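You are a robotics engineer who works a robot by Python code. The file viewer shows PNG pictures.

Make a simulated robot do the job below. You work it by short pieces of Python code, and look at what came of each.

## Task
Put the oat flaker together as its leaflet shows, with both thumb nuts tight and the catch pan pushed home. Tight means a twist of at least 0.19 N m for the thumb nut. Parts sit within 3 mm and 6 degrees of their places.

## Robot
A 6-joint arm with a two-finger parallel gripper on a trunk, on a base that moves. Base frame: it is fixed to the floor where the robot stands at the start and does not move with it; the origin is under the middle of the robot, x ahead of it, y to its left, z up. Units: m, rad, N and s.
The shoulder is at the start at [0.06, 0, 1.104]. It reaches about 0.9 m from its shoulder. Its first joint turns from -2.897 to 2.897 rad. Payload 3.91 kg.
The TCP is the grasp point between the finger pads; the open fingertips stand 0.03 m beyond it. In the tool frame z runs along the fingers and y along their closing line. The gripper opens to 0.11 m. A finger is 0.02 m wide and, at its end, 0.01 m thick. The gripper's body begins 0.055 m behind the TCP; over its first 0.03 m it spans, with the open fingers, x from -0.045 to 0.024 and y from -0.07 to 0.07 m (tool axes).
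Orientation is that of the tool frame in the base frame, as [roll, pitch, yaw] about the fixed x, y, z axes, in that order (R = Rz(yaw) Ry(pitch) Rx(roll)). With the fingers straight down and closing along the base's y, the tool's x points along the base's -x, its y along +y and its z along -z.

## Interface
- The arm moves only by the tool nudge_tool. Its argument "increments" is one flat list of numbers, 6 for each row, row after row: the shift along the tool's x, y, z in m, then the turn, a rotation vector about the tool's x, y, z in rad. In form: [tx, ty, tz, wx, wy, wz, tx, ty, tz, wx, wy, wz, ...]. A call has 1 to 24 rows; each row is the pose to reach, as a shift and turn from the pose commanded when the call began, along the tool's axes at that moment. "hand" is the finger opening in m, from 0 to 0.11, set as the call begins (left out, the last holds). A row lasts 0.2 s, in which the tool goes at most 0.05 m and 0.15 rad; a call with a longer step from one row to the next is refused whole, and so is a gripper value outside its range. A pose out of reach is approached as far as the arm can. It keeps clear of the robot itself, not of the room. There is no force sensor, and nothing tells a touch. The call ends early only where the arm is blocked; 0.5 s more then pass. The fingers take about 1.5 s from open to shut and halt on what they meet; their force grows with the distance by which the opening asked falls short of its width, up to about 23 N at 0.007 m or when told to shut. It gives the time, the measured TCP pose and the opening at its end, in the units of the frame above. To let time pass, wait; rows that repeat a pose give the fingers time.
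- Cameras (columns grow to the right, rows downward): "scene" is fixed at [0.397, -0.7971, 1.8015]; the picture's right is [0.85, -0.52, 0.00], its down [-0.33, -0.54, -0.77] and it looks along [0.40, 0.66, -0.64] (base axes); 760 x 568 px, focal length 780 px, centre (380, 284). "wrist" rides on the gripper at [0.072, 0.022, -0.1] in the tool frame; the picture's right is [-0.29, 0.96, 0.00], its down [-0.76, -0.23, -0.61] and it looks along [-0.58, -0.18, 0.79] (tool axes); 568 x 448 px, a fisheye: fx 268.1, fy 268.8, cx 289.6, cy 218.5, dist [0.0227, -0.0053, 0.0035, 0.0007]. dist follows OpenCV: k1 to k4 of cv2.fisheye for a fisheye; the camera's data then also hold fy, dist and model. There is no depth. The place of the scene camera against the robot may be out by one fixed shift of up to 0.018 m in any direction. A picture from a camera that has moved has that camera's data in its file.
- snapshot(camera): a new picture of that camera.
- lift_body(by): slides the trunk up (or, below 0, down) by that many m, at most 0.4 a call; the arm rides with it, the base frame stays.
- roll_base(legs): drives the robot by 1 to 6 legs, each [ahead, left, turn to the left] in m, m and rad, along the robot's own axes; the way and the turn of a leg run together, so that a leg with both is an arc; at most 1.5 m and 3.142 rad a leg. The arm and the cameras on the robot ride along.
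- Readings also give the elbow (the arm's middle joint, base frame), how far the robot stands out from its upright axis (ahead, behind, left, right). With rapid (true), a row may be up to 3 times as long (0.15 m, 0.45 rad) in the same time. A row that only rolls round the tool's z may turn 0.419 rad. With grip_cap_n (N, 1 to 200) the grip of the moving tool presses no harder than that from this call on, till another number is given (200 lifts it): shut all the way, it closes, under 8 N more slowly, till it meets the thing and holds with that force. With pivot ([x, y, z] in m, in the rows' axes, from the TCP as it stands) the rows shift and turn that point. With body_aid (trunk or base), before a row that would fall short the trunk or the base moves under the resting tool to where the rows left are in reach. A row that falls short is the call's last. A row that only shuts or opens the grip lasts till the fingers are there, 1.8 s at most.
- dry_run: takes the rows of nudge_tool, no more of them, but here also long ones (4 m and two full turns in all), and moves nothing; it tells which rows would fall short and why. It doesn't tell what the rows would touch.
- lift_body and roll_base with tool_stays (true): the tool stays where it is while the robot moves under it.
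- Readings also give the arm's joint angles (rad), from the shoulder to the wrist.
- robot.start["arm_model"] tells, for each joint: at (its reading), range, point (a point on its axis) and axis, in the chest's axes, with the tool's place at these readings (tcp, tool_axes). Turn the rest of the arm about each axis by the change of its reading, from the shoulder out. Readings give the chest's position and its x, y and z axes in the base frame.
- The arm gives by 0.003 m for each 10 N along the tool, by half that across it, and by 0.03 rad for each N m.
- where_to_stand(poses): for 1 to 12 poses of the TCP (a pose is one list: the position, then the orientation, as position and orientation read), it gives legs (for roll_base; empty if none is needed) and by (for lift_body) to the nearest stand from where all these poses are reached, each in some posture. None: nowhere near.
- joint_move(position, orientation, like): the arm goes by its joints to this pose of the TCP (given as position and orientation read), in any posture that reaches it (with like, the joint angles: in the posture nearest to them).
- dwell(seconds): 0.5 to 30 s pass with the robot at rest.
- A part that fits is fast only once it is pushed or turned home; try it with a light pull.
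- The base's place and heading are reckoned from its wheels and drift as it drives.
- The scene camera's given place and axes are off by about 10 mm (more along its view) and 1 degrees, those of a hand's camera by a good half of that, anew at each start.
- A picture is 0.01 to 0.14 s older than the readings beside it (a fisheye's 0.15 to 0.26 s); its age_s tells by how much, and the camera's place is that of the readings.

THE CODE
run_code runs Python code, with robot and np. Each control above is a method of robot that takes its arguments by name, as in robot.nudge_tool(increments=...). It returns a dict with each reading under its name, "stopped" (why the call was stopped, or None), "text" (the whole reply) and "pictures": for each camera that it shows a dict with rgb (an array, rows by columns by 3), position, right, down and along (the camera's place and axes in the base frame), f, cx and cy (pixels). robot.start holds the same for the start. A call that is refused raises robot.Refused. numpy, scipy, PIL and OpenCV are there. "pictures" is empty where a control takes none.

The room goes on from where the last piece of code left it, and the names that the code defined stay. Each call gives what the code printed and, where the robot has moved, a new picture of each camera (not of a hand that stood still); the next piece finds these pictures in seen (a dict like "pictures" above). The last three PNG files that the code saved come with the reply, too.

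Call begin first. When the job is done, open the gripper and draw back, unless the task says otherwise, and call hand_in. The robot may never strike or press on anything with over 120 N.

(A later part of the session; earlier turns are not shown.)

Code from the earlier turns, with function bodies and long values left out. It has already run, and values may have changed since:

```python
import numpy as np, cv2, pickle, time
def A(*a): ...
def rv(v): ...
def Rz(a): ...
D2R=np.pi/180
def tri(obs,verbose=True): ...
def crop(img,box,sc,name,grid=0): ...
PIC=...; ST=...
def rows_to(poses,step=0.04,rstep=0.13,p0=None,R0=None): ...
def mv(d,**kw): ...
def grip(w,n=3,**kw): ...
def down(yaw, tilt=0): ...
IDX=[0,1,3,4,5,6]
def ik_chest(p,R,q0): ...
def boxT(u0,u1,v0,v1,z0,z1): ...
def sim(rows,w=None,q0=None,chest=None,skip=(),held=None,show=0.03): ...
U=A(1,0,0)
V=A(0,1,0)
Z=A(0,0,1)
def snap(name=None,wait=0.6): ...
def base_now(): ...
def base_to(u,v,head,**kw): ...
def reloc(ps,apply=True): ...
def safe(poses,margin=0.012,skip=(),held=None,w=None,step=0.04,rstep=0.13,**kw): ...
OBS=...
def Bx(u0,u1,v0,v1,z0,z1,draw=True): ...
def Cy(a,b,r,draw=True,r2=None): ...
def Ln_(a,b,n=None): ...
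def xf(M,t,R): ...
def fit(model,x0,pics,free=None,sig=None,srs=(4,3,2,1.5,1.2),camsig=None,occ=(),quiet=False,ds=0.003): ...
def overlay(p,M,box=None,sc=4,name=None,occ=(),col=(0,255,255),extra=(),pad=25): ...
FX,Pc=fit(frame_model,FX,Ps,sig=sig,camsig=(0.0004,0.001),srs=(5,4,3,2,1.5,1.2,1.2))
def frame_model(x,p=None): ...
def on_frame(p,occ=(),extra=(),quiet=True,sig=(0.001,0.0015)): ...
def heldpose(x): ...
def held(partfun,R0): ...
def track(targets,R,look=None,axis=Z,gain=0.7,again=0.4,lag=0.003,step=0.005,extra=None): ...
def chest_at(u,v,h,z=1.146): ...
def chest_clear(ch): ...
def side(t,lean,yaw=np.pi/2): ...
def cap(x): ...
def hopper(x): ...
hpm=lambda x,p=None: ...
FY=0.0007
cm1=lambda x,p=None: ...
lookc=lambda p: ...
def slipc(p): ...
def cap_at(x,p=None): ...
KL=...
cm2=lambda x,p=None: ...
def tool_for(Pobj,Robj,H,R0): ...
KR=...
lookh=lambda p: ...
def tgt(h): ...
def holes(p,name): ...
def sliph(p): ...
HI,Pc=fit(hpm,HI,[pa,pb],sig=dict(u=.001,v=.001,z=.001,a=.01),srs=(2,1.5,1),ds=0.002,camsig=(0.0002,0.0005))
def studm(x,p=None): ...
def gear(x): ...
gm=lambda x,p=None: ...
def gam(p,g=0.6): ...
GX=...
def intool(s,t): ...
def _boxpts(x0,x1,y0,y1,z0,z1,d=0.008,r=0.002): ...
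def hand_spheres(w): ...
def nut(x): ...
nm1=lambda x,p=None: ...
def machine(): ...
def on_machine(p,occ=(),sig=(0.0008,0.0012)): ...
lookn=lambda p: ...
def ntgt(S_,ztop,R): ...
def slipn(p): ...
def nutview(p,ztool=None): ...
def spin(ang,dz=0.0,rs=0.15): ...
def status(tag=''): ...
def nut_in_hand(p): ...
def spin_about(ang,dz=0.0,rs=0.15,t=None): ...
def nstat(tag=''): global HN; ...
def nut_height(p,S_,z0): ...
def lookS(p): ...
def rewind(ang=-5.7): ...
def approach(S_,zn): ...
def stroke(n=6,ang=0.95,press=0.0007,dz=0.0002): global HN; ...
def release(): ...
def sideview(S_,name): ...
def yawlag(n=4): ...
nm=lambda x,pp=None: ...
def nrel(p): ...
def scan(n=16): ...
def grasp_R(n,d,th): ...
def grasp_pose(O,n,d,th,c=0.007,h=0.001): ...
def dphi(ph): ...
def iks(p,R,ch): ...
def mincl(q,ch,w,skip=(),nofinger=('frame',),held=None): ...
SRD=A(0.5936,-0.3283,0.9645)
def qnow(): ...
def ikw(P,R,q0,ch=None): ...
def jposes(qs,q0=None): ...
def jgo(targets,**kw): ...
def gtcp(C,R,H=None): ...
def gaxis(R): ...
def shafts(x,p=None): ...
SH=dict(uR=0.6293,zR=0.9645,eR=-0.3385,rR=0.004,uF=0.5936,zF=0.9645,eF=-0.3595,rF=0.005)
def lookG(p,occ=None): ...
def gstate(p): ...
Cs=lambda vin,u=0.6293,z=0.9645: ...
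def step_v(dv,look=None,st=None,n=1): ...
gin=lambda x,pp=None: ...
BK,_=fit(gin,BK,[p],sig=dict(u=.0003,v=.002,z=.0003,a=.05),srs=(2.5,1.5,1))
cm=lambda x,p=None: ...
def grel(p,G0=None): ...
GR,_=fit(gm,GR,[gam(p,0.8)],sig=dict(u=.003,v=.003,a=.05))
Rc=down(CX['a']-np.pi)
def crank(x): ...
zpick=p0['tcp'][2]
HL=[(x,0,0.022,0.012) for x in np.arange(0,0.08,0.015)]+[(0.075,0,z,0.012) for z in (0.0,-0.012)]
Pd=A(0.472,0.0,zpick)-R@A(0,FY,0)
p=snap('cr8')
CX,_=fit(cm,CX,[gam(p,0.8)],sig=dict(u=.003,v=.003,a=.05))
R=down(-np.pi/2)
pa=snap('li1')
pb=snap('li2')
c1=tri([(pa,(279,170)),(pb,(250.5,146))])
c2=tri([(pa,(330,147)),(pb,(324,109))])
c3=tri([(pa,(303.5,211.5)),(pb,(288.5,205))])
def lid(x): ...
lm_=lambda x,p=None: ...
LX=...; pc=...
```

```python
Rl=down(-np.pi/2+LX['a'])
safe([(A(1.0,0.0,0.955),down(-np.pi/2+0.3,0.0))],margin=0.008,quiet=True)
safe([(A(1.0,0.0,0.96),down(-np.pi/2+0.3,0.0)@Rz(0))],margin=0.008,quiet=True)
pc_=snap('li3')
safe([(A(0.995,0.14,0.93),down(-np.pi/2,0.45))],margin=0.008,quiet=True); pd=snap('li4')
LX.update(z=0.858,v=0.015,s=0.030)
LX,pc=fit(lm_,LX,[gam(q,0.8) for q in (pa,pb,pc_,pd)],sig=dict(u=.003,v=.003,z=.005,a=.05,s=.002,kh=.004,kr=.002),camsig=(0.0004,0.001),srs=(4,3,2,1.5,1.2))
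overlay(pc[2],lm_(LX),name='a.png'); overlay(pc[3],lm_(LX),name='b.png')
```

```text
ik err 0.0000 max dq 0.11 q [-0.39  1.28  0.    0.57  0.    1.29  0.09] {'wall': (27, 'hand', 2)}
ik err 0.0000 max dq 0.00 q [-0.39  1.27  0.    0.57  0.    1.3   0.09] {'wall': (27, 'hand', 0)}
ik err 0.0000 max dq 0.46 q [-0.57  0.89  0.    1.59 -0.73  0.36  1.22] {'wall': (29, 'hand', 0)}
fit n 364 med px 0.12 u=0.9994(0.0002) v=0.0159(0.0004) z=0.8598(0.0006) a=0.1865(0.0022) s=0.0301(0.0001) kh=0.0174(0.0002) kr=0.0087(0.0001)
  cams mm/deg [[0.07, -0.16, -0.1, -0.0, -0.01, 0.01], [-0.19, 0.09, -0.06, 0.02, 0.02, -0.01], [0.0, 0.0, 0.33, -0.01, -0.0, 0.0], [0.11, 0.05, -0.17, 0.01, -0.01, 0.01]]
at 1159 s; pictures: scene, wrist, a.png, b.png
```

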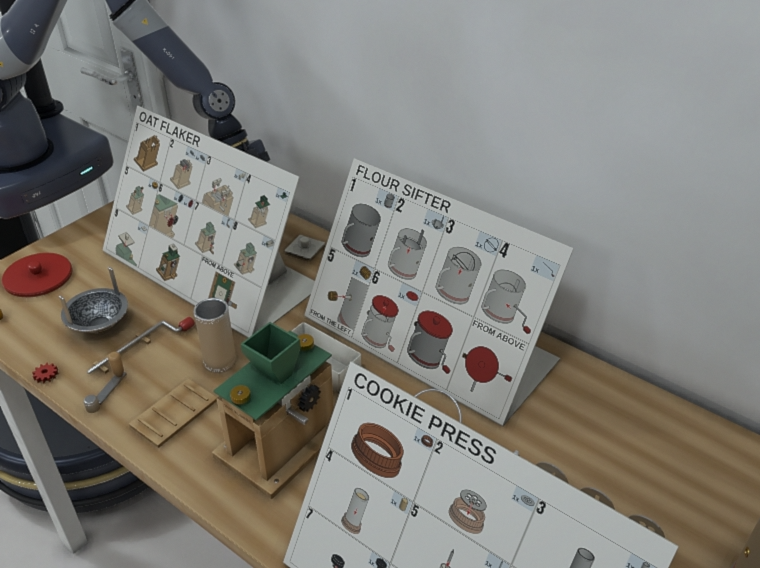

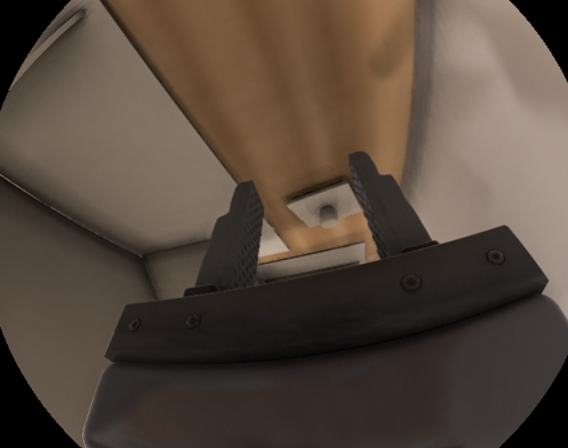

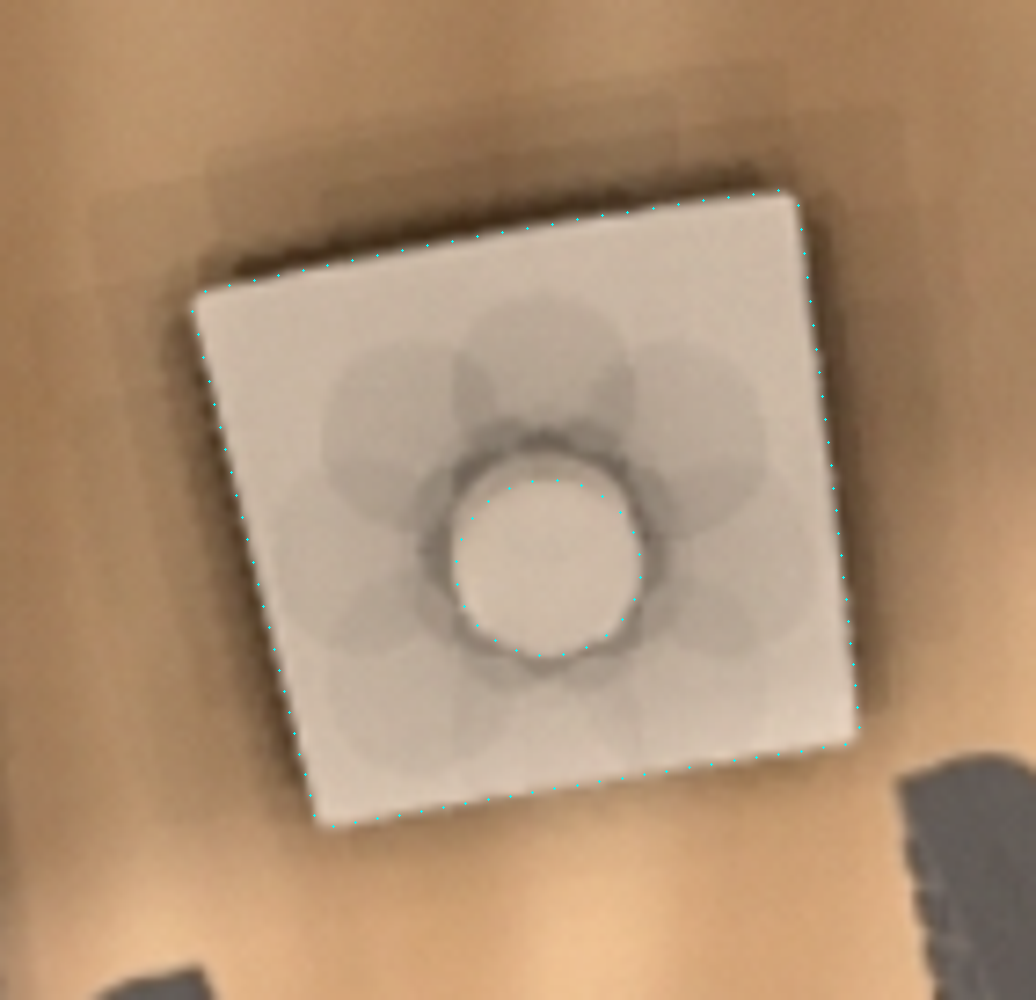

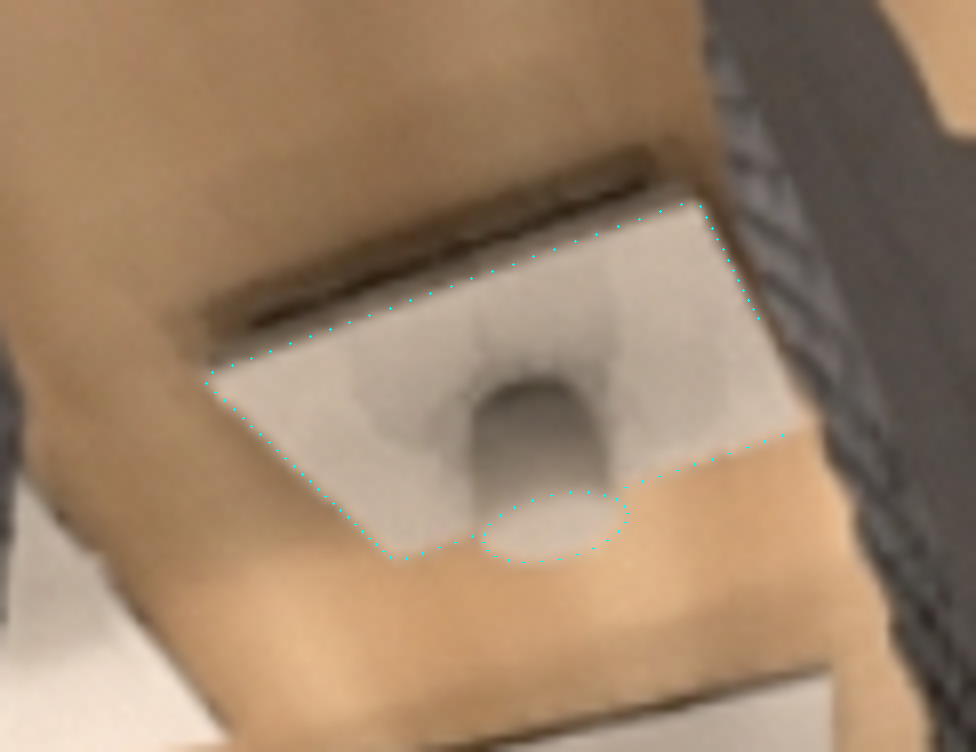

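```python
Rl=down(-np.pi/2+LX['a']); G=A(LX['u'],LX['v'],0.8635)-Rl@A(0,FY,0.0295)
safe([(A(0.997,0.06,0.96),Rl),(G+Z*0.04,Rl)],margin=0.008,hand=0.036,quiet=True); ST.pic=snap()
print(sim([(G,Rl)],skip=('lid',)))
track([G+Z*h for h in (0.02,0.008,0.0)],Rl)
grip(0.0,n=4,grip_cap_n=8,quiet=True); grip(0.0,n=3,grip_cap_n=200); p0=snap('li5'); zpick=p0['tcp'][2]
mv([0,0,0.015],step=0.005,quiet=True); p1=snap('li6')
```

```text
ik err 0.0000 max dq 0.26 q [-0.39  1.26  0.    0.68  0.    1.2   0.21] {'lid': (18, 'finger', 5), 'wall': (29, 'hand', 5)}
ik err 0.0000 max dq 0.00 q [-0.4   1.33  0.    0.67  0.    1.14  0.21] {'table': (12, 'finger', 0), 'oat': (23, 'fore', 0), 'wall': (29, 'hand', 0)}
(array([-0.3954,  1.3255,  0.    ,  0.6714,  0.0004,  1.1431,  0.2084]), np.float64(9.065219590060804e-06), np.float64(0.012001154433374128))
  at [0.9987 0.0157 0.913 ] err [-0.52 -0.   -0.23] [ 0.04 -0.03 -0.1 ] w 0.0363 
  at [0.9987 0.0157 0.901 ] err [0.17 0.46 0.25] [ 0.07  0.01 -0.05] w 0.0363 
  at [0.9987 0.0157 0.893 ] err [-0.23 -1.83 -0.46] [-0.03 -0.04 -0.1 ] w 0.0363 
 t 1168.9 p [0.9985 0.0157 0.8926] err mm [-0.4  0.4  0.8] deg [-0.2 -0.1 -0.2] w 0.0164 q [-0.4   1.32  0.    0.67  0.    1.14  0.21]
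at 1171 s; pictures: scene, wrist
```

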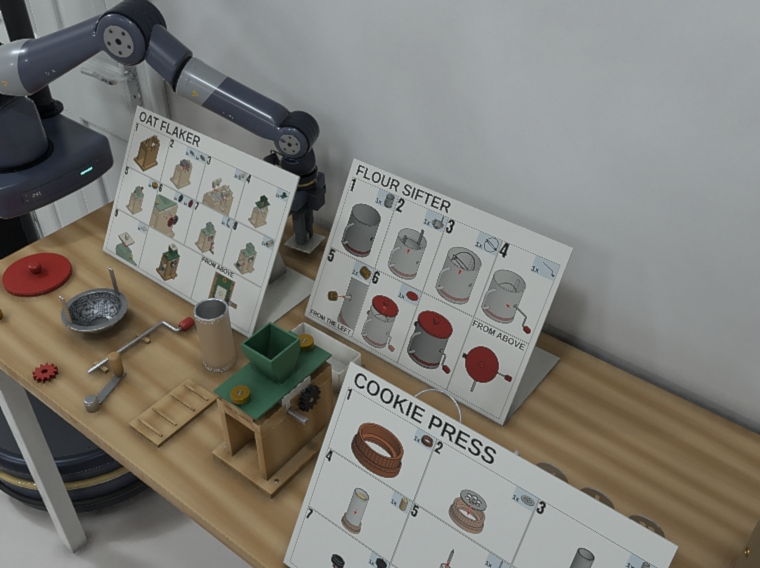

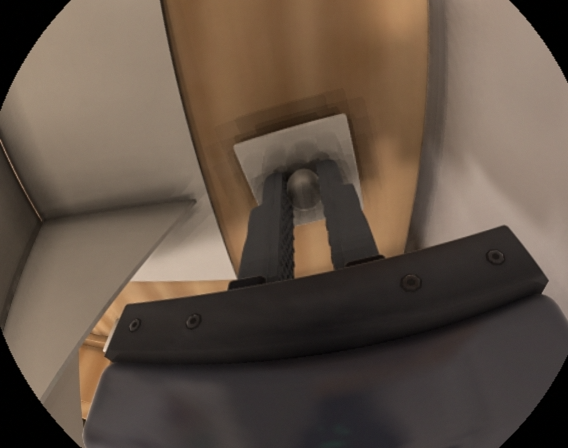

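```python
OBS.pop('lid')
HL=[(x,y,0.036,0.012) for x in (-0.022,0.022) for y in (-0.022,0.022)]
R=down(-np.pi/2); Pd=A(0.497,0.248,zpick)-R@A(0,FY,0)
safe([(A(0.995,0.04,0.98),Rl),(A(0.985,0.15,1.20),R),(A(0.55,0.24,1.20),R),(Pd+Z*0.12,R),(Pd+Z*0.03,R)],held=HL,margin=0.008,skip=('table',))
ST.pic=snap(); track([Pd+Z*h for h in (0.012,0.004,0.001,-0.0005)],R)
grip(0.036,n=3,quiet=True); mv([0,0,0.06],step=0.015,quiet=True)
p=snap('li7'); LX.update(u=0.497,v=0.248,a=0.0); LX,_=fit(lm_,LX,[gam(p,0.8)],sig=dict(u=.003,v=.003,a=.05))
OBS['lid']=boxT(LX['u']-.031,LX['u']+.031,LX['v']-.031,LX['v']+.031,0.85,0.878)
```

```text
ik err 0.0000 max dq 0.10 q [ 0.62  0.85  0.    1.62  0.    0.67 -0.62] {'sieve': (16, 'held', 28), 'snut': (24, 'held', 28)}
 t 1178.5 p [0.4961 0.2485 0.9211] err mm [-0.2  0.5 -0.9] deg [ 0.  -0.   0.1] w 0.0164 q [ 0.62  0.85  0.    1.62  0.    0.67 -0.62] 
  at [0.4963 0.248  0.904 ] err [ 0.08 -0.34  0.9 ] [-0.06  0.02  0.1 ] w 0.0164 
  at [0.4963 0.248  0.896 ] err [-0.34 -0.1  -0.17] [0.01 0.   0.12] w 0.0164 
  at [0.4963 0.248  0.893 ] err [ 0.79 -0.34  0.12] [-0.02  0.01  0.16] w 0.0164 
  at [0.4963 0.248  0.8915] err [ 0.02 -0.51  0.02] [-0.02 -0.02 -0.37] w 0.0164 
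fit n 87 med px 0.23 u=0.4967(0.0001) v=0.2480(0.0001) a=-0.0025(0.0039)
at 1187 s; pictures: scene, wrist
```

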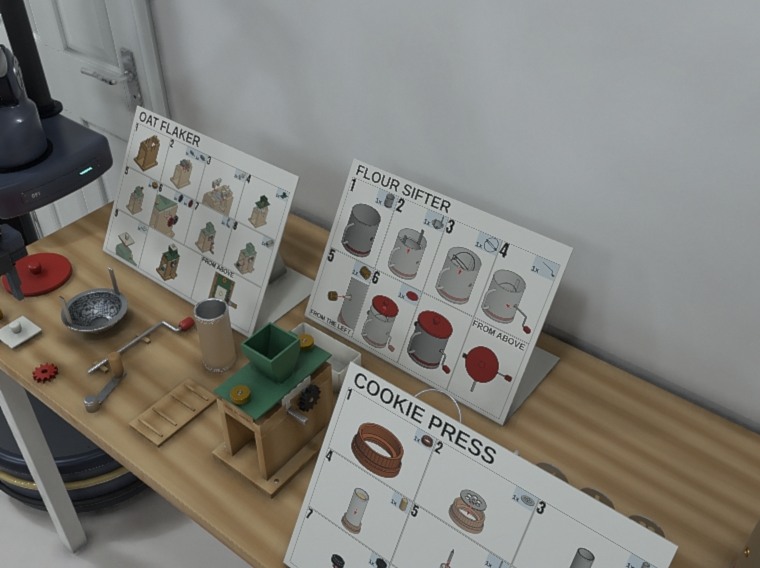

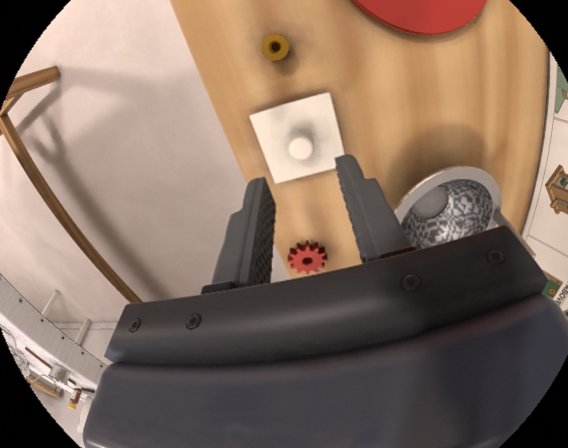

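```python
TH=11*D2R; O=A(GR['u'],GR['v'],0.851)
for b in [(0.1,-0.15,0),(0.15,-0.1,0),(0.05,0.0,0),(0.15,0.0,-0.3),(0.0,-0.2,0),(0.1,-0.6,0.3)]:
  ch=chest_at(*b); print('base',b)
  for al in (-30,0):
    P,R=grasp_pose(O,Z,Rz(al*D2R)@(-U),TH)
    for q in iks(P,R,ch):
        c=mincl(q,ch,0.05,skip=('gearR','table')); print('  pick',al,'%3.0f %s'%(c[0]*1000,c[1]),np.round(q[IDX],2))
  P,R=grasp_pose(SRD,-V,dphi(30*D2R),TH)
  for q in iks(P,R,ch):
    q2,e=ik_chest(ch[1].T@(P-V*0.034-ch[0]),ch[1].T@R,q)
    c1=mincl(q,ch,0.046,skip=('shaftF','gearB')); c2=mincl(q2,ch,0.04,skip=('shaftF','gearB')); print('  ins %3.0f %s,%3.0f %s'%(c1[0]*1000,c1[1],c2[0]*1000,c2[1]),np.round(q[IDX],2))
```

```text
base (0.1, -0.15, 0)
  pick -30  33 lid/hand [-1.28  1.39  1.51 -1.3   1.44 -0.24]
  pick -30  33 lid/hand [-1.28  1.39  1.51  1.84 -1.44  2.91]
  pick 0  31 scrank/finger [-1.26  1.4   1.85 -1.89  1.41  0.1 ]
  ins  10 frame/hand, 19 cook/hand [ 0.77  0.87  1.95 -1.18 -0.91 -1.12]
  ins  10 frame/hand, 19 cook/hand [0.77 0.87 1.95 1.96 0.91 2.02]
base (0.15, -0.1, 0)
  pick -30  33 lid/hand [-1.37  1.38  1.7  -1.23  1.4  -0.06]
  pick 0  31 scrank/finger [-1.41  1.46  1.99 -1.78  1.44  0.3 ]
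  pick 0  31 scrank/finger [-1.41  1.46  1.99  1.36 -1.44 -2.84]
  ins  10 frame/hand, 19 cook/hand [0.97 0.87 1.93 1.74 0.97 2.06]
  ins  10 frame/hand, 19 cook/hand [ 0.98  0.87  1.93 -1.4  -0.97 -1.08]
base (0.05, 0.0, 0)
  pick -30  33 lid/hand [-0.95  1.4   1.84 -1.68  1.39  0.1 ]
  pick 0  31 scrank/finger [-0.74  1.52  2.08 -2.41  1.72  0.31]
  pick 0  31 scrank/finger [-0.74  1.52  2.08  0.73 -1.72 -2.83]
  ins  10 frame/hand, 19 cook/hand [0.92 1.03 1.44 1.55 0.91 2.47]
  ins  10 frame/hand, 19 cook/hand [ 0.92  1.03  1.44 -1.6  -0.91 -0.67]
base (0.15, 0.0, -0.3)
  pick -30  33 lid/hand [-1.6   1.42  1.91 -1.36  1.34  0.19]
  pick -30  33 lid/hand [-1.6   1.42  1.91  1.79 -1.34 -2.96]
  pick 0  31 scrank/finger [-1.6   1.6   2.15 -1.9   1.56  0.58]
  pick 0  31 scrank/finger [-1.6   1.6   2.15  1.24 -1.56 -2.56]
  ins  10 frame/hand, 19 cook/hand [0.78 0.94 1.69 1.53 1.   2.27]
  ins  10 frame/hand, 19 cook/hand [ 0.78  0.94  1.69 -1.61 -1.   -0.87]
base (0.0, -0.2, 0)
  pick -30  33 lid/hand [-1.11  1.45  1.2  -1.43  1.43 -0.49]
  pick -30  33 lid/hand [-1.11  1.45  1.2   1.71 -1.43  2.65]
  pick 0  31 scrank/finger [-1.05  1.38  1.6  -2.06  1.3  -0.14]
  pick 0  31 scrank/finger [-1.05  1.38  1.6   1.08 -1.3   3.  ]
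  ins  10 frame/hand, 19 cook/hand [ 0.49  0.92  1.78 -0.98 -0.76 -1.04]
  ins  10 frame/hand, 19 cook/hand [0.49 0.92 1.78 2.16 0.76 2.11]
base (0.1, -0.6, 0.3)
  ins  10 frame/hand, 19 cook/hand [-0.38  0.86  2.02 -2.58  0.82  1.52]
  ins  10 frame/hand, 19 cook/hand [-0.38  0.86  2.02  0.56 -0.82 -1.62]
at 1187 s; pictures: none, as the robot has not moved
```

```python
safe([(ST.p+Z*0.15,ST.R),(A(0.748,0.30,1.32),down(-np.pi/2))],hand=0.11,quiet=True)
base_to(0.74,0.85,base_now()[2])
base_to(0.10,0.85,base_now()[2])
base_to(0.10,0.85,0.0)
base_to(0.09,-0.15,0.0)
safe((A(0.60,0.0,1.26),down(0,0.1)),quiet=True)
p=snap('b4'); reloc([p]); print(base_now()); p=snap(); reloc([p],apply=False)
```

```text
ik err 0.0000 max dq 0.10 q [ 0.01 -0.    0.    1.44 -0.    1.7  -0.01] {}
base [ 0.7393  0.847  -1.5727] tcp [0.7368 0.4807 1.3191] None t 1192.6
base [ 0.0923  0.8543 -1.5707] tcp [0.09   0.485  1.3198] None t 1196.2
base [ 0.1024  0.844  -0.0347] tcp [0.4668 0.83   1.3199] None t 1200.9
base [ 0.1008 -0.1495  0.0193] tcp [ 0.4685 -0.1472  1.3202] None t 1206.5
ik err 0.0000 max dq 0.07 q [-0.32  0.38  0.    1.2  -0.03  1.47  0.34] {}
reloc mm [24.4995  9.1654] deg 1.4654982822027343 n [68] med px 0.06342070080175688
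[ 0.1296 -0.1509  0.0448]
reloc mm [ 0.009  -0.0308] deg 0.0012799903188128725 n [68] med px 0.06334501590325203
at 1210 s; pictures: scene, wrist
```

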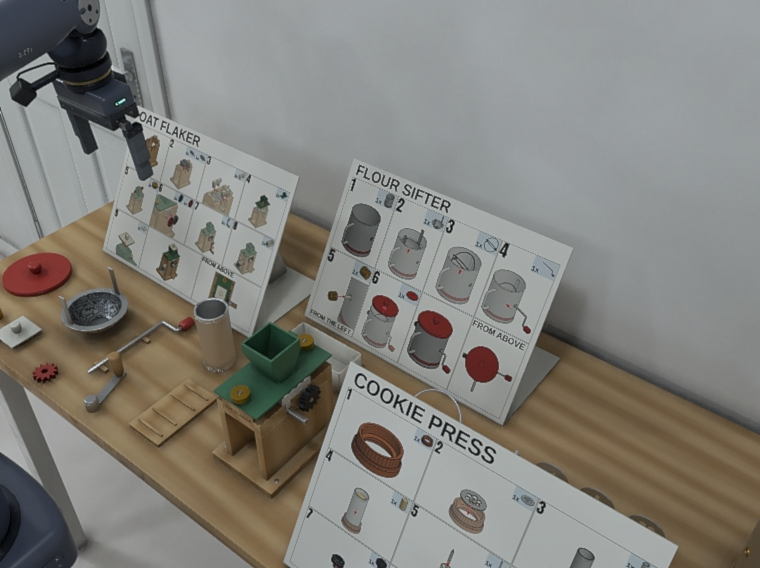

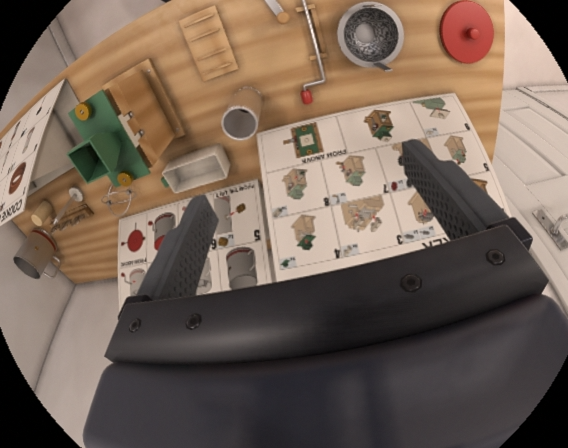

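```python
TH=13.5*D2R; dG=Rz(-30*D2R+(GR['a']-np.pi/12))@(-U); O=A(GR['u'],GR['v'],0.851); PG,RG=grasp_pose(O,Z,dG,TH)
qg=[-1.28,1.39,1.51,-1.3,1.44,-0.24]
jgo([(PG+Z*0.25+dG*0.04,RG,qg),(PG+Z*0.06+dG*0.02,RG,qg)],hand=0.055)
pa=snap('rp1'); safe((PG+Z*0.025,RG),margin=0.005,skip=('gearR',),step=0.02); p=snap('rp2'); ST.pic=p
GR3,_=fit(gm,GR,[gam(pa,0.8),gam(p,0.8)],sig=dict(u=.003,v=.003,a=.05,z0=0.002)); overlay(gam(p),gm(GR3),name='a.png',pad=50)
```

```text
ik err 0.0000 max dq 0.06 q [-1.35  1.2   0.    1.65 -1.18  1.44 -0.28] {}
 t 1220.9 p [0.435  0.1445 0.9291] err mm [ 0.3 -0.3  0.5] deg [0.1 0.1 0.2] w 0.0554 q [-1.35  1.19  0.    1.66 -1.18  1.44 -0.28] 
ik err 0.0000 max dq 0.03 q [-1.3   1.29  0.    1.62 -1.23  1.41 -0.22] {'table': (26, 'finger', 2)}
 t 1222.4 p [0.4537 0.1327 0.8925] err mm [ 1.7 -2.2 -1.2] deg [-0.  -0.   0.2] w 0.0554 q [-1.3   1.29  0.    1.62 -1.24  1.4  -0.22] 
fit n 357 med px 0.27 u=0.4696(0.0002) v=0.1246(0.0001) a=0.2654(0.0027) z0=0.8510(0.0003)
at 1223 s; pictures: scene, wrist, a.png
```

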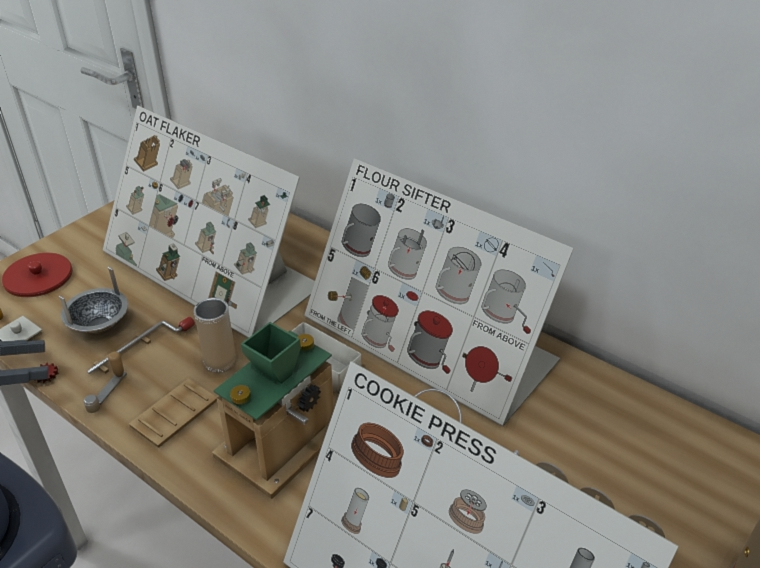

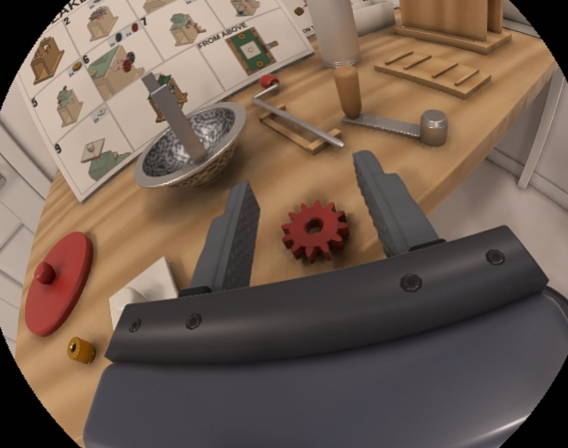

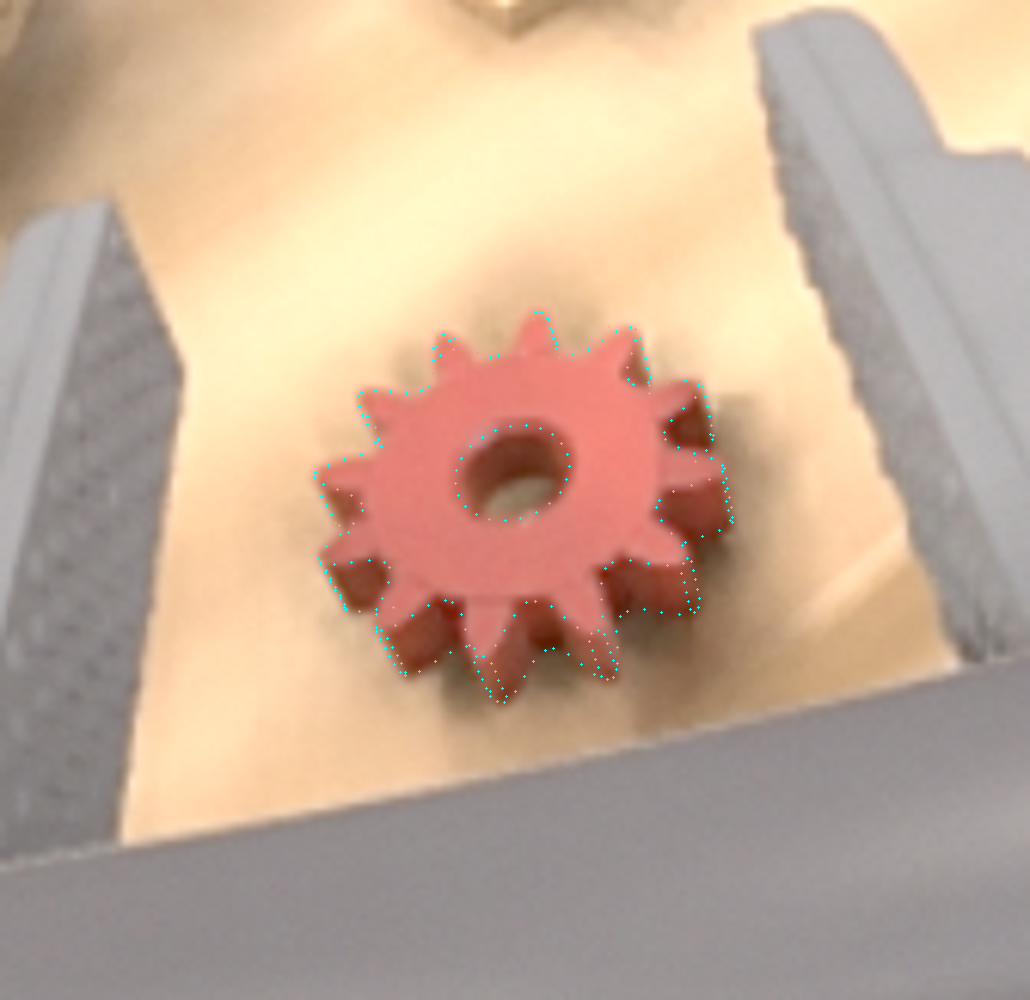

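```python
O=A(GR3['u'],GR3['v'],0.8511); PG,RG=grasp_pose(O,Z,dG,TH,c=0.0068,h=0.001)
track([PG+Z*h for h in (0.014,0.007,0.003,0.001,0.0)],RG,gain=0.6,extra=lambda p: grel(p,GR3)+' corner %.4f'%(p['tcp']+p['R']@A(-0.01,0,0.0295))[2])
grip(0.0,n=4,grip_cap_n=8,quiet=True); grip(0.0,n=3,grip_cap_n=200)
p=snap('rp3'); GR4,_=fit(gm,GR3,[gam(p,0.8)],sig=dict(u=.003,v=.003,a=.05,z0=0.0005))
tg=p['R'].T@(A(GR4['u'],GR4['v'],GR4['z0']+GX['t']/2)-p['tcp']); R0G=p['R'].T@Rz(GR4['a']); print(tg)
hg=held(lambda x: gear(GR4),R0G); HG=dict(x=tg[0],y=tg[1],z=tg[2],rx=0,ry=0,rz=0)
mv([0,0,0.01],step=0.005,quiet=True); mv([-0.01,0,0.06],quiet=True)
p=snap('rp4'); HG,_=fit(hg,HG,[gam(p,0.8)],sig=dict(x=.0005,y=.0005,z=.001,rx=.02,ry=.02,rz=.02),srs=(2,1.2,1)); overlay(gam(p),hg(HG,p),name='a.png',pad=40); print(p['w'])
```

```text
at [0.453  0.1349 0.8827] err [-1.15  0.2   1.05] [0.04 0.09 0.18] w 0.0554 gear 0.4686 0.1251 z0 0.8517 a 0.265 tip z 0.8768 corner 0.8671
  at [0.453  0.1349 0.8757] err [0.89 0.69 1.92] [0.03 0.09 0.19] w 0.0554 gear 0.4697 0.1247 z0 0.8519 a 0.264 tip z 0.8707 corner 0.8610
  at [0.453  0.1349 0.8717] err [0.85 0.62 1.25] [-0.05  0.09 -0.41] w 0.0554 gear 0.4697 0.1249 z0 0.8517 a 0.262 tip z 0.8660 corner 0.8563
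  at [0.453  0.1349 0.8697] err [1.2  0.84 1.13] [ 0.03  0.09 -0.35] w 0.0554 gear 0.4700 0.1250 z0 0.8512 a 0.264 tip z 0.8639 corner 0.8542
  at [0.453  0.1349 0.8687] err [-0.64 -0.09  0.68] [-0.06  0.09  0.13] w 0.0554 gear 0.4698 0.1247 z0 0.8513 a 0.264 tip z 0.8625 corner 0.8528
 t 1232.2 p [0.453  0.1354 0.869 ] err mm [ 2.   0.6 -0.7] deg [-0.2 -0.1  0.1] w 0.039 q [-1.3   1.36  0.    1.57 -1.24  1.4  -0.2 ] 
fit n 159 med px 0.28 u=0.4695(0.0002) v=0.1250(0.0001) a=0.2672(0.0033) z0=0.8514(0.0002)
[-0.0087  0.0006  0.0228]
fit n 159 med px 0.34 x=-0.0087(0.0002) y=0.0006(0.0001) z=0.0227(0.0003) rx=-0.0010(0.0048) ry=-0.0012(0.0061) rz=-0.0019(0.0060)
0.039
at 1235 s; pictures: scene, wrist, a.png
```

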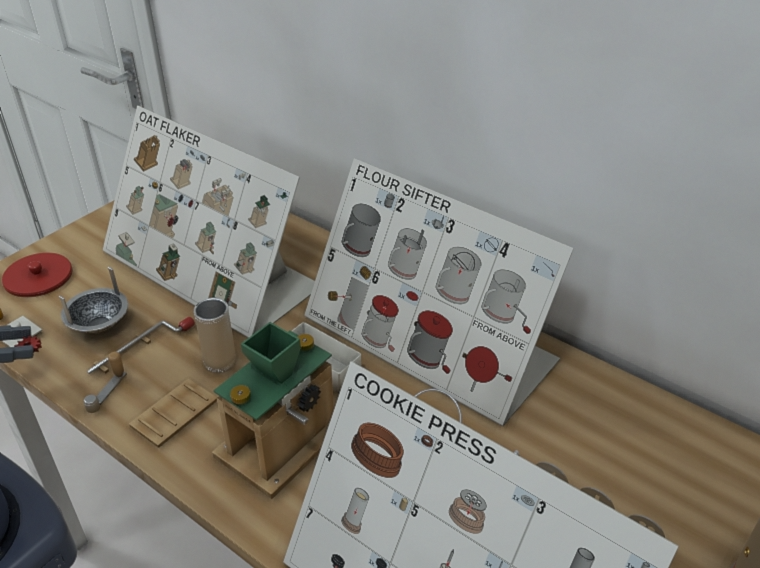

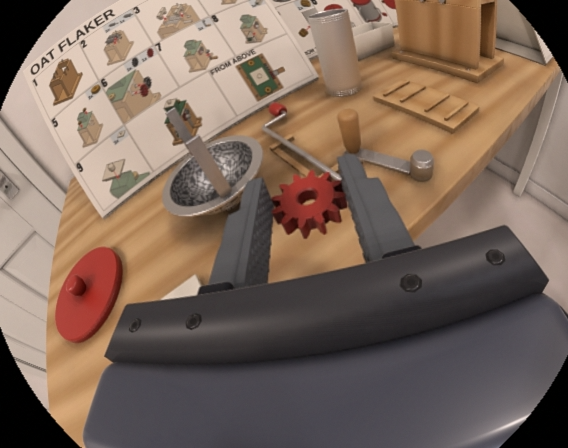

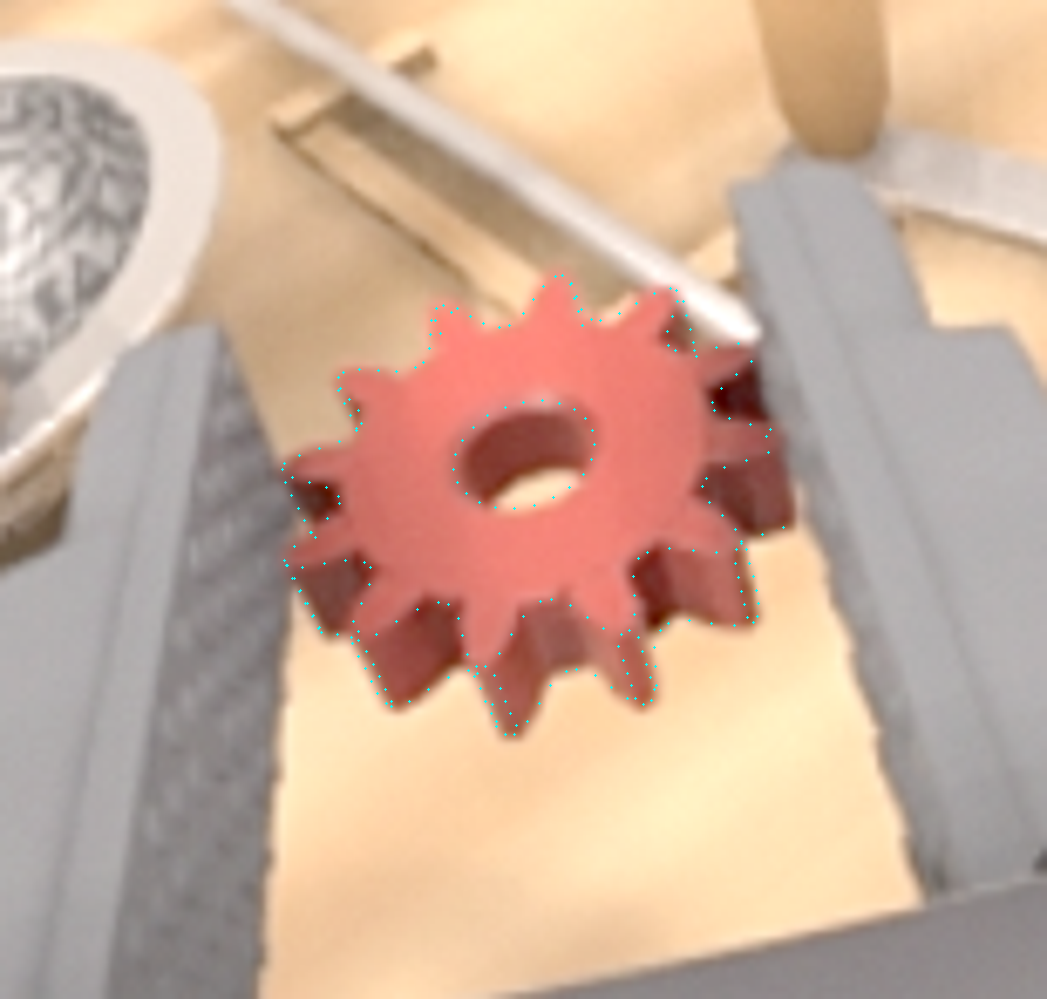

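```python
OBS.pop('gearR',None)
dR=dphi(30*D2R); RR=grasp_R(-V,dR,TH); ax=gaxis(RR); RR=rv(np.cross(ax,-V))@RR
Rg=RR@heldpose(HG)[1]@R0G; print('tooth angle',(np.degrees(np.arctan2(Rg[2,0],Rg[0,0])))%30)
Cf=lambda vin: Cs(vin,0.5938,0.9648)
HLD=[(HG['x'],HG['y'],HG['z'],0.021)]
qr=[0.8,0.87,1.95,1.96,0.91,2.02]
q1=ikw(PG+Z*0.25+dG*0.01,RG,qg); q3=ikw(gtcp(Cf(-0.3635)+dR*0.07+Z*0.12,RR),RR,qr); print(q1,q3)
q2=ikw(A(0.50,-0.15,1.2),down(0.5),[0,0.2,1.7,0,1.2,-0.5]); print(q2)
rows=jposes([q1,q2,q3]); print(np.round([r[0] for r in rows[::3]],3))
sim(rows,held=HLD)
r2=rows_to([(gtcp(Cf(-0.3635)+dR*0.05,RR),RR),(gtcp(Cf(-0.3635),RR),RR)],0.02,p0=rows[-1][0],R0=rows[-1][1]); sim(r2,q0=q3,held=HLD)
```

```text
tooth angle 14.831977929451147
[-1.3221  0.6842  0.      1.7846 -1.1805  1.5747 -0.6333] [1.1214 0.3937 0.     1.9935 1.3538 1.057  2.5747]
[ 0.0584  0.0517  0.      1.7547  0.0014  1.3351 -0.5147]
[[ 0.442  0.14   0.96 ]
 [ 0.445  0.148  1.021]
 [ 0.455  0.121  1.12 ]
 [ 0.479  0.068  1.124]
 [ 0.491  0.019  1.127]
 [ 0.495 -0.023  1.132]
 [ 0.496 -0.058  1.139]
 [ 0.496 -0.086  1.15 ]
 [ 0.496 -0.111  1.164]
 [ 0.498 -0.134  1.184]
 [ 0.5   -0.151  1.197]
 [ 0.501 -0.155  1.187]
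 [ 0.502 -0.159  1.179]
 [ 0.504 -0.163  1.172]
 [ 0.507 -0.169  1.165]
 [ 0.51  -0.176  1.16 ]
 [ 0.514 -0.183  1.156]
 [ 0.519 -0.193  1.152]
 [ 0.523 -0.204  1.149]
 [ 0.527 -0.217  1.147]
 [ 0.531 -0.232  1.145]
 [ 0.534 -0.249  1.143]
 [ 0.535 -0.267  1.141]
 [ 0.536 -0.287  1.139]
 [ 0.534 -0.309  1.138]
 [ 0.531 -0.332  1.136]
 [ 0.525 -0.356  1.133]
 [ 0.516 -0.381  1.13 ]]
ik err 0.0000 max dq 0.11 q [1.12 0.39 0.   1.99 1.35 1.06 2.57] {}
ik err 0.0000 max dq 0.07 q [0.97 0.89 0.   1.9  1.74 0.96 2.11] {'shaftF': (-13, 'held', 9), 'gearB': (12, 'held', 9), 'cook': (15, 'hand', 9), 'frame': (20, 'held', 6), 'shaftR': (22, 'held', 9)}
at 1235 s; pictures: none, as the robot has not moved
```

```python
safe(rows,held=HLD)
safe([(gtcp(Cf(-0.3635)+dR*0.05,RR),RR)],held=HLD,margin=0.008,step=0.025)
BKM=gin(BK)
def lookR(p,occ=None): return on_frame(gam(p,0.7),occ=hg(HG,p) if occ is None else occ,extra=machine()+shafts(SH)[1:]+BKM,sig=(0.001,0.0012))
p0=snap('ri0'); p=lookR(p0); print('corr',(p['tcp']-p0['tcp'])*1000)
overlay(p,frame_model(FX)+machine(),name='a.png',occ=hg(HG,p),extra=shafts(SH)[1:]+BKM)
```

```text
ik err 0.0000 max dq 0.11 q [1.12 0.39 0.   1.99 1.35 1.06 2.57] {}
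 t 1254.0 p [ 0.5158 -0.3812  1.1311] err mm [-0.2  0.2  0.7] deg [0.1 0.  0. ] w 0.039 q [1.12 0.39 0.   2.   1.35 1.06 2.58] 
ik err 0.0000 max dq 0.08 q [1.07 0.79 0.   1.99 1.64 1.   2.12] {'frame': (20, 'held', 5), 'shaftF': (23, 'held', 5)}
 t 1255.6 p [ 0.5339 -0.3813  0.9985] err mm [ 0.6  0.1 -1.9] deg [0.1 0.1 0.1] w 0.039 q [1.07 0.79 0.   1.99 1.64 1.   2.12] 
Traceback (most recent call last):
  File "code169", line 4, in lookR
    def lookR(p,occ=None): return on_frame(gam(p,0.7),occ=hg(HG,p) if occ is None else occ,extra=machine()+shafts(SH)[1:]+BKM,sig=(0.001,0.0012))
                                                                                                 ~~~~~~~^^
  File "code89", line 3, in machine
    def machine(): return hpm(HI)+cap_at(KL)+cap_at(KR)
                                  ~~~~~~^^^^
  File "code59", line 5, in cap_at
    def cap_at(x,p=None): return xf(cap(CX),A(x['u'],x['v'],x['z']),rv([x['rx'],x['ry'],x['rz']]))
                                    ~~~^^^^
  File "code52", line 6, in cap
    M=[Bx(-x['cl'],x['cl'],-x['cw'],x['cw'],-x['ch'],0),Cy((0,0,-0.0002),(0,0,0),x['hr'],'top')]
           ~^^^^^^
KeyError: 'cl'
at 1256 s; pictures: scene, wrist
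```

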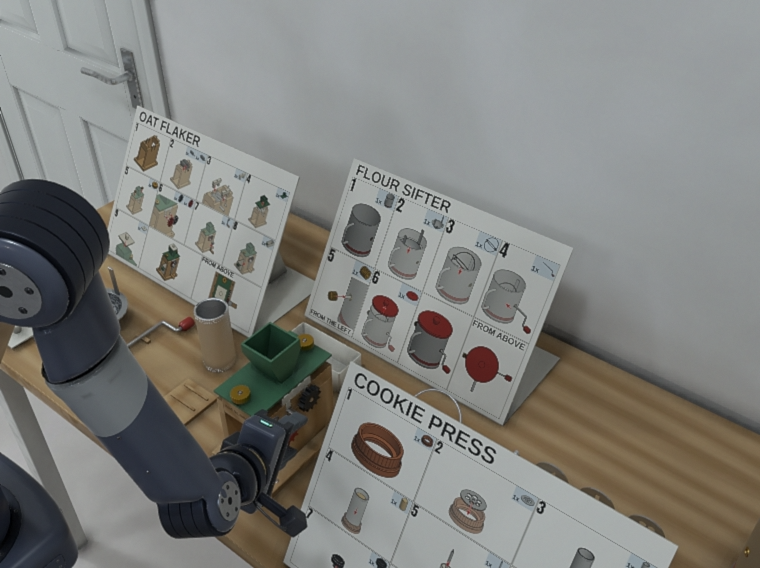

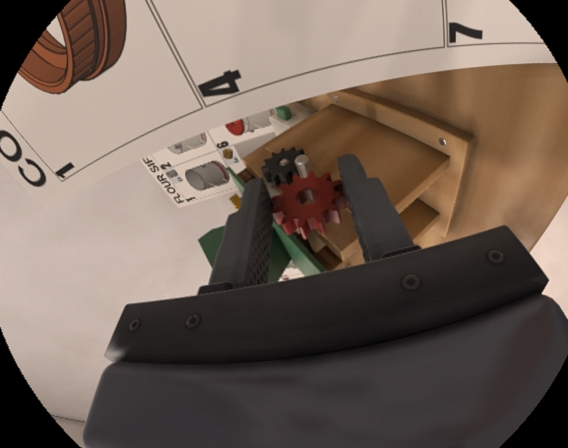

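```python
KX=CX; CX=dict(cl=0.029,cw=0.006,ch=0.014,hr=0.003,lw=0.0046,lv=0.006,ct=0.029)
cmod=lambda x,p=None: xf(cap(x),A(KL['u'],KL['v'],KL['z']),np.eye(3))+xf(cap(x),A(KR['u'],KR['v'],KR['z']),np.eye(3))
pics=[on_frame(PIC[k],extra=hpm(HI)) for k in ('sf5','sr5','gi0','gi2')]
CX,_=fit(cmod,CX,pics,sig=dict(cl=.002,cw=.0003,lw=.001,lv=.0003,ct=.002),occ=frame_model(FX)+hpm(HI),srs=(3,2,1.2))
b=OBS['cook']; CKO=[dict(k='box',c=b[0],R=b[1],h=b[2]+A(0,0.001,0),draw=False)]
def lookR(p,occ=None): return on_frame(gam(p,0.7),occ=CKO+(hg(HG,p) if occ is None else list(occ)),extra=machine()+shafts(SH)[1:]+BKM,sig=(0.001,0.0012))
p0=PIC['ri0']; p=lookR(p0); print('corr',(p['tcp']-p0['tcp'])*1000)
overlay(p,frame_model(FX)+machine(),name='a.png',occ=CKO+hg(HG,p),extra=shafts(SH)[1:]+BKM)
lf=[dict(CKO[0],draw=True,h=b[2])]; overlay(p,lf,name='b.png',box=(0,0,568,300),sc=2)
```

```text
fit n 261 med px 0.32 cl=0.0290(0.0001) cw=0.0058(0.0001) lw=0.0044(0.0001) lv=0.0054(0.0001) ct=0.0281(0.0002)
corr [ 0.8241  1.8259 -0.5852]
at 1256 s; pictures: a.png, b.png
```

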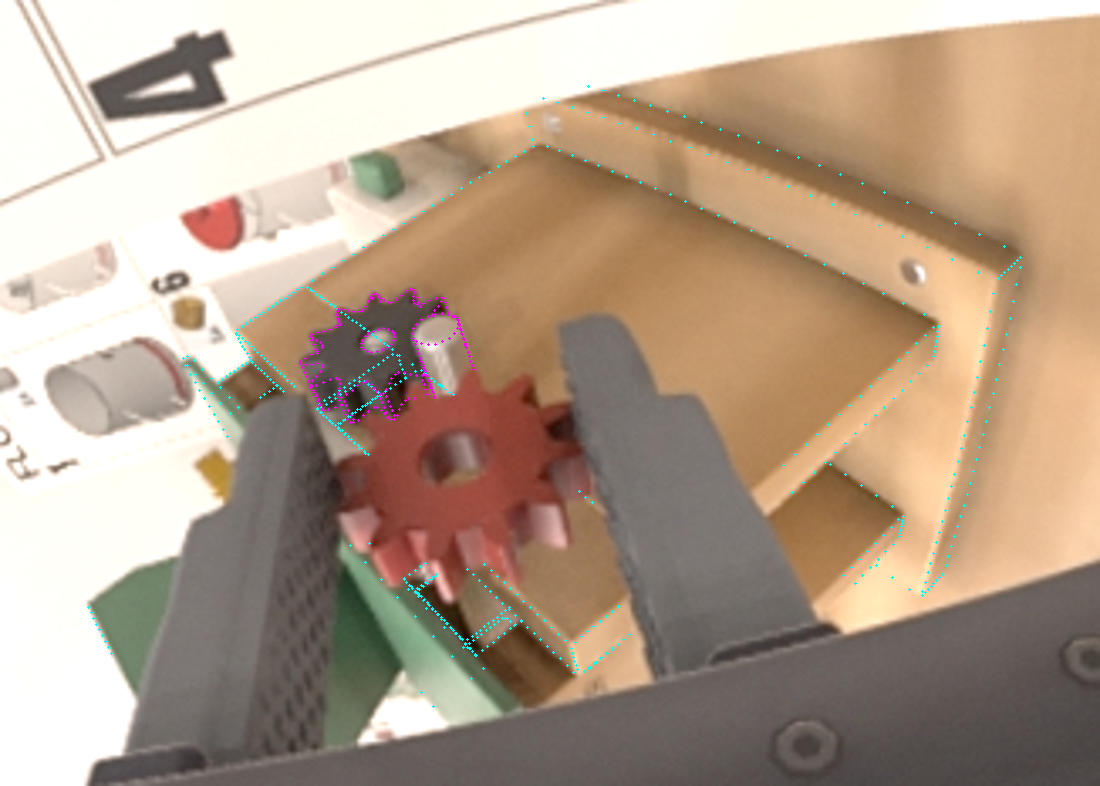

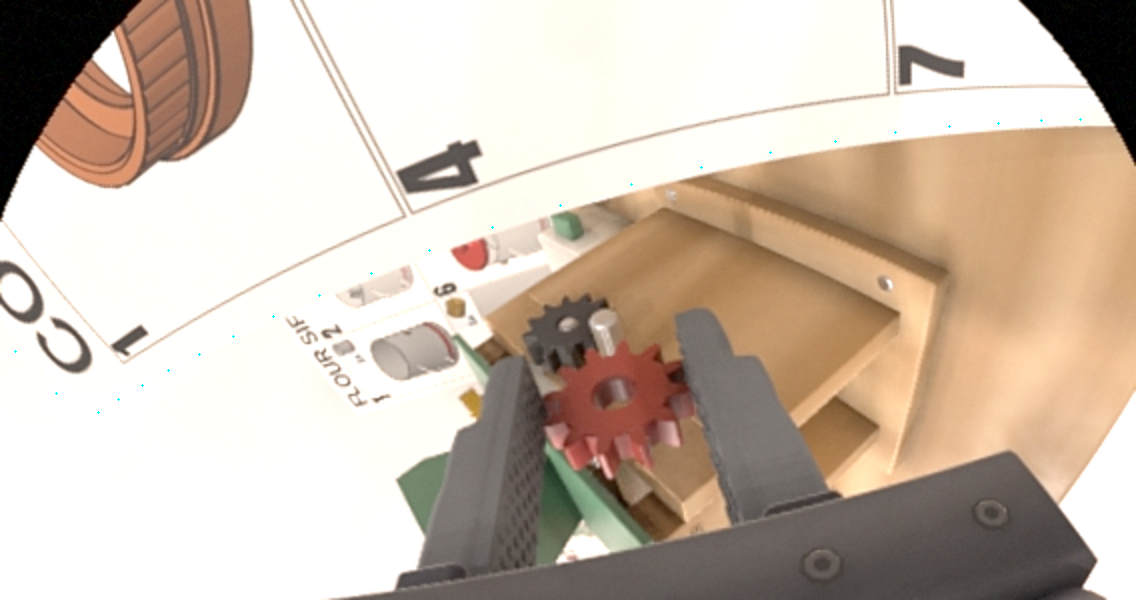

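```python
CKO=[dict(k='box',c=b[0],R=b[1],h=b[2]+A(0.001,0.004,0),draw=False)]
ST.pic=p
track([gtcp(Cf(-0.3628)+dR*s,RR) for s in (0.036,0.022)],RR,lookR,axis=dR,extra=gstate,step=0.008)
x,_=fit(shafts,SH,[p,ST.pic],sig=dict(uF=.001,zF=.001,eF=.001),occ=CKO+hg(HG,ST.pic)+frame_model(FX),srs=(2,1.2,1),ds=0.001)
overlay(ST.pic,frame_model(FX)+machine()+shafts(SH)[1:]+BKM,name='a.png',occ=CKO+hg(HG,ST.pic))
```

```text
at [ 0.5454 -0.3807  0.9934] err [-1.56 -0.8   0.56] [-0.01  0.11  0.09] w 0.039 C [ 0.561  -0.368   0.9834] ax [ 0.3 -0.1] held [-8.5  0.5 22.6] ry -0.3 cmd-act [ 0.8 -0.7  0.8]
  at [ 0.5576 -0.3807  0.9864] err [-0.37  0.43  1.26] [ 0.11  0.05 -0.01] w 0.039 C [ 0.5741 -0.367   0.9773] ax [-0.2 -0.5] held [-8.4  0.6 22.4] ry -0.1 cmd-act [-0.3 -1.4  0.3]
fit n 37 med px 0.71 uF=0.5942(0.0005) zF=0.9652(0.0004) eF=-0.3588(0.0010)
at 1259 s; pictures: scene, wrist, a.png
```

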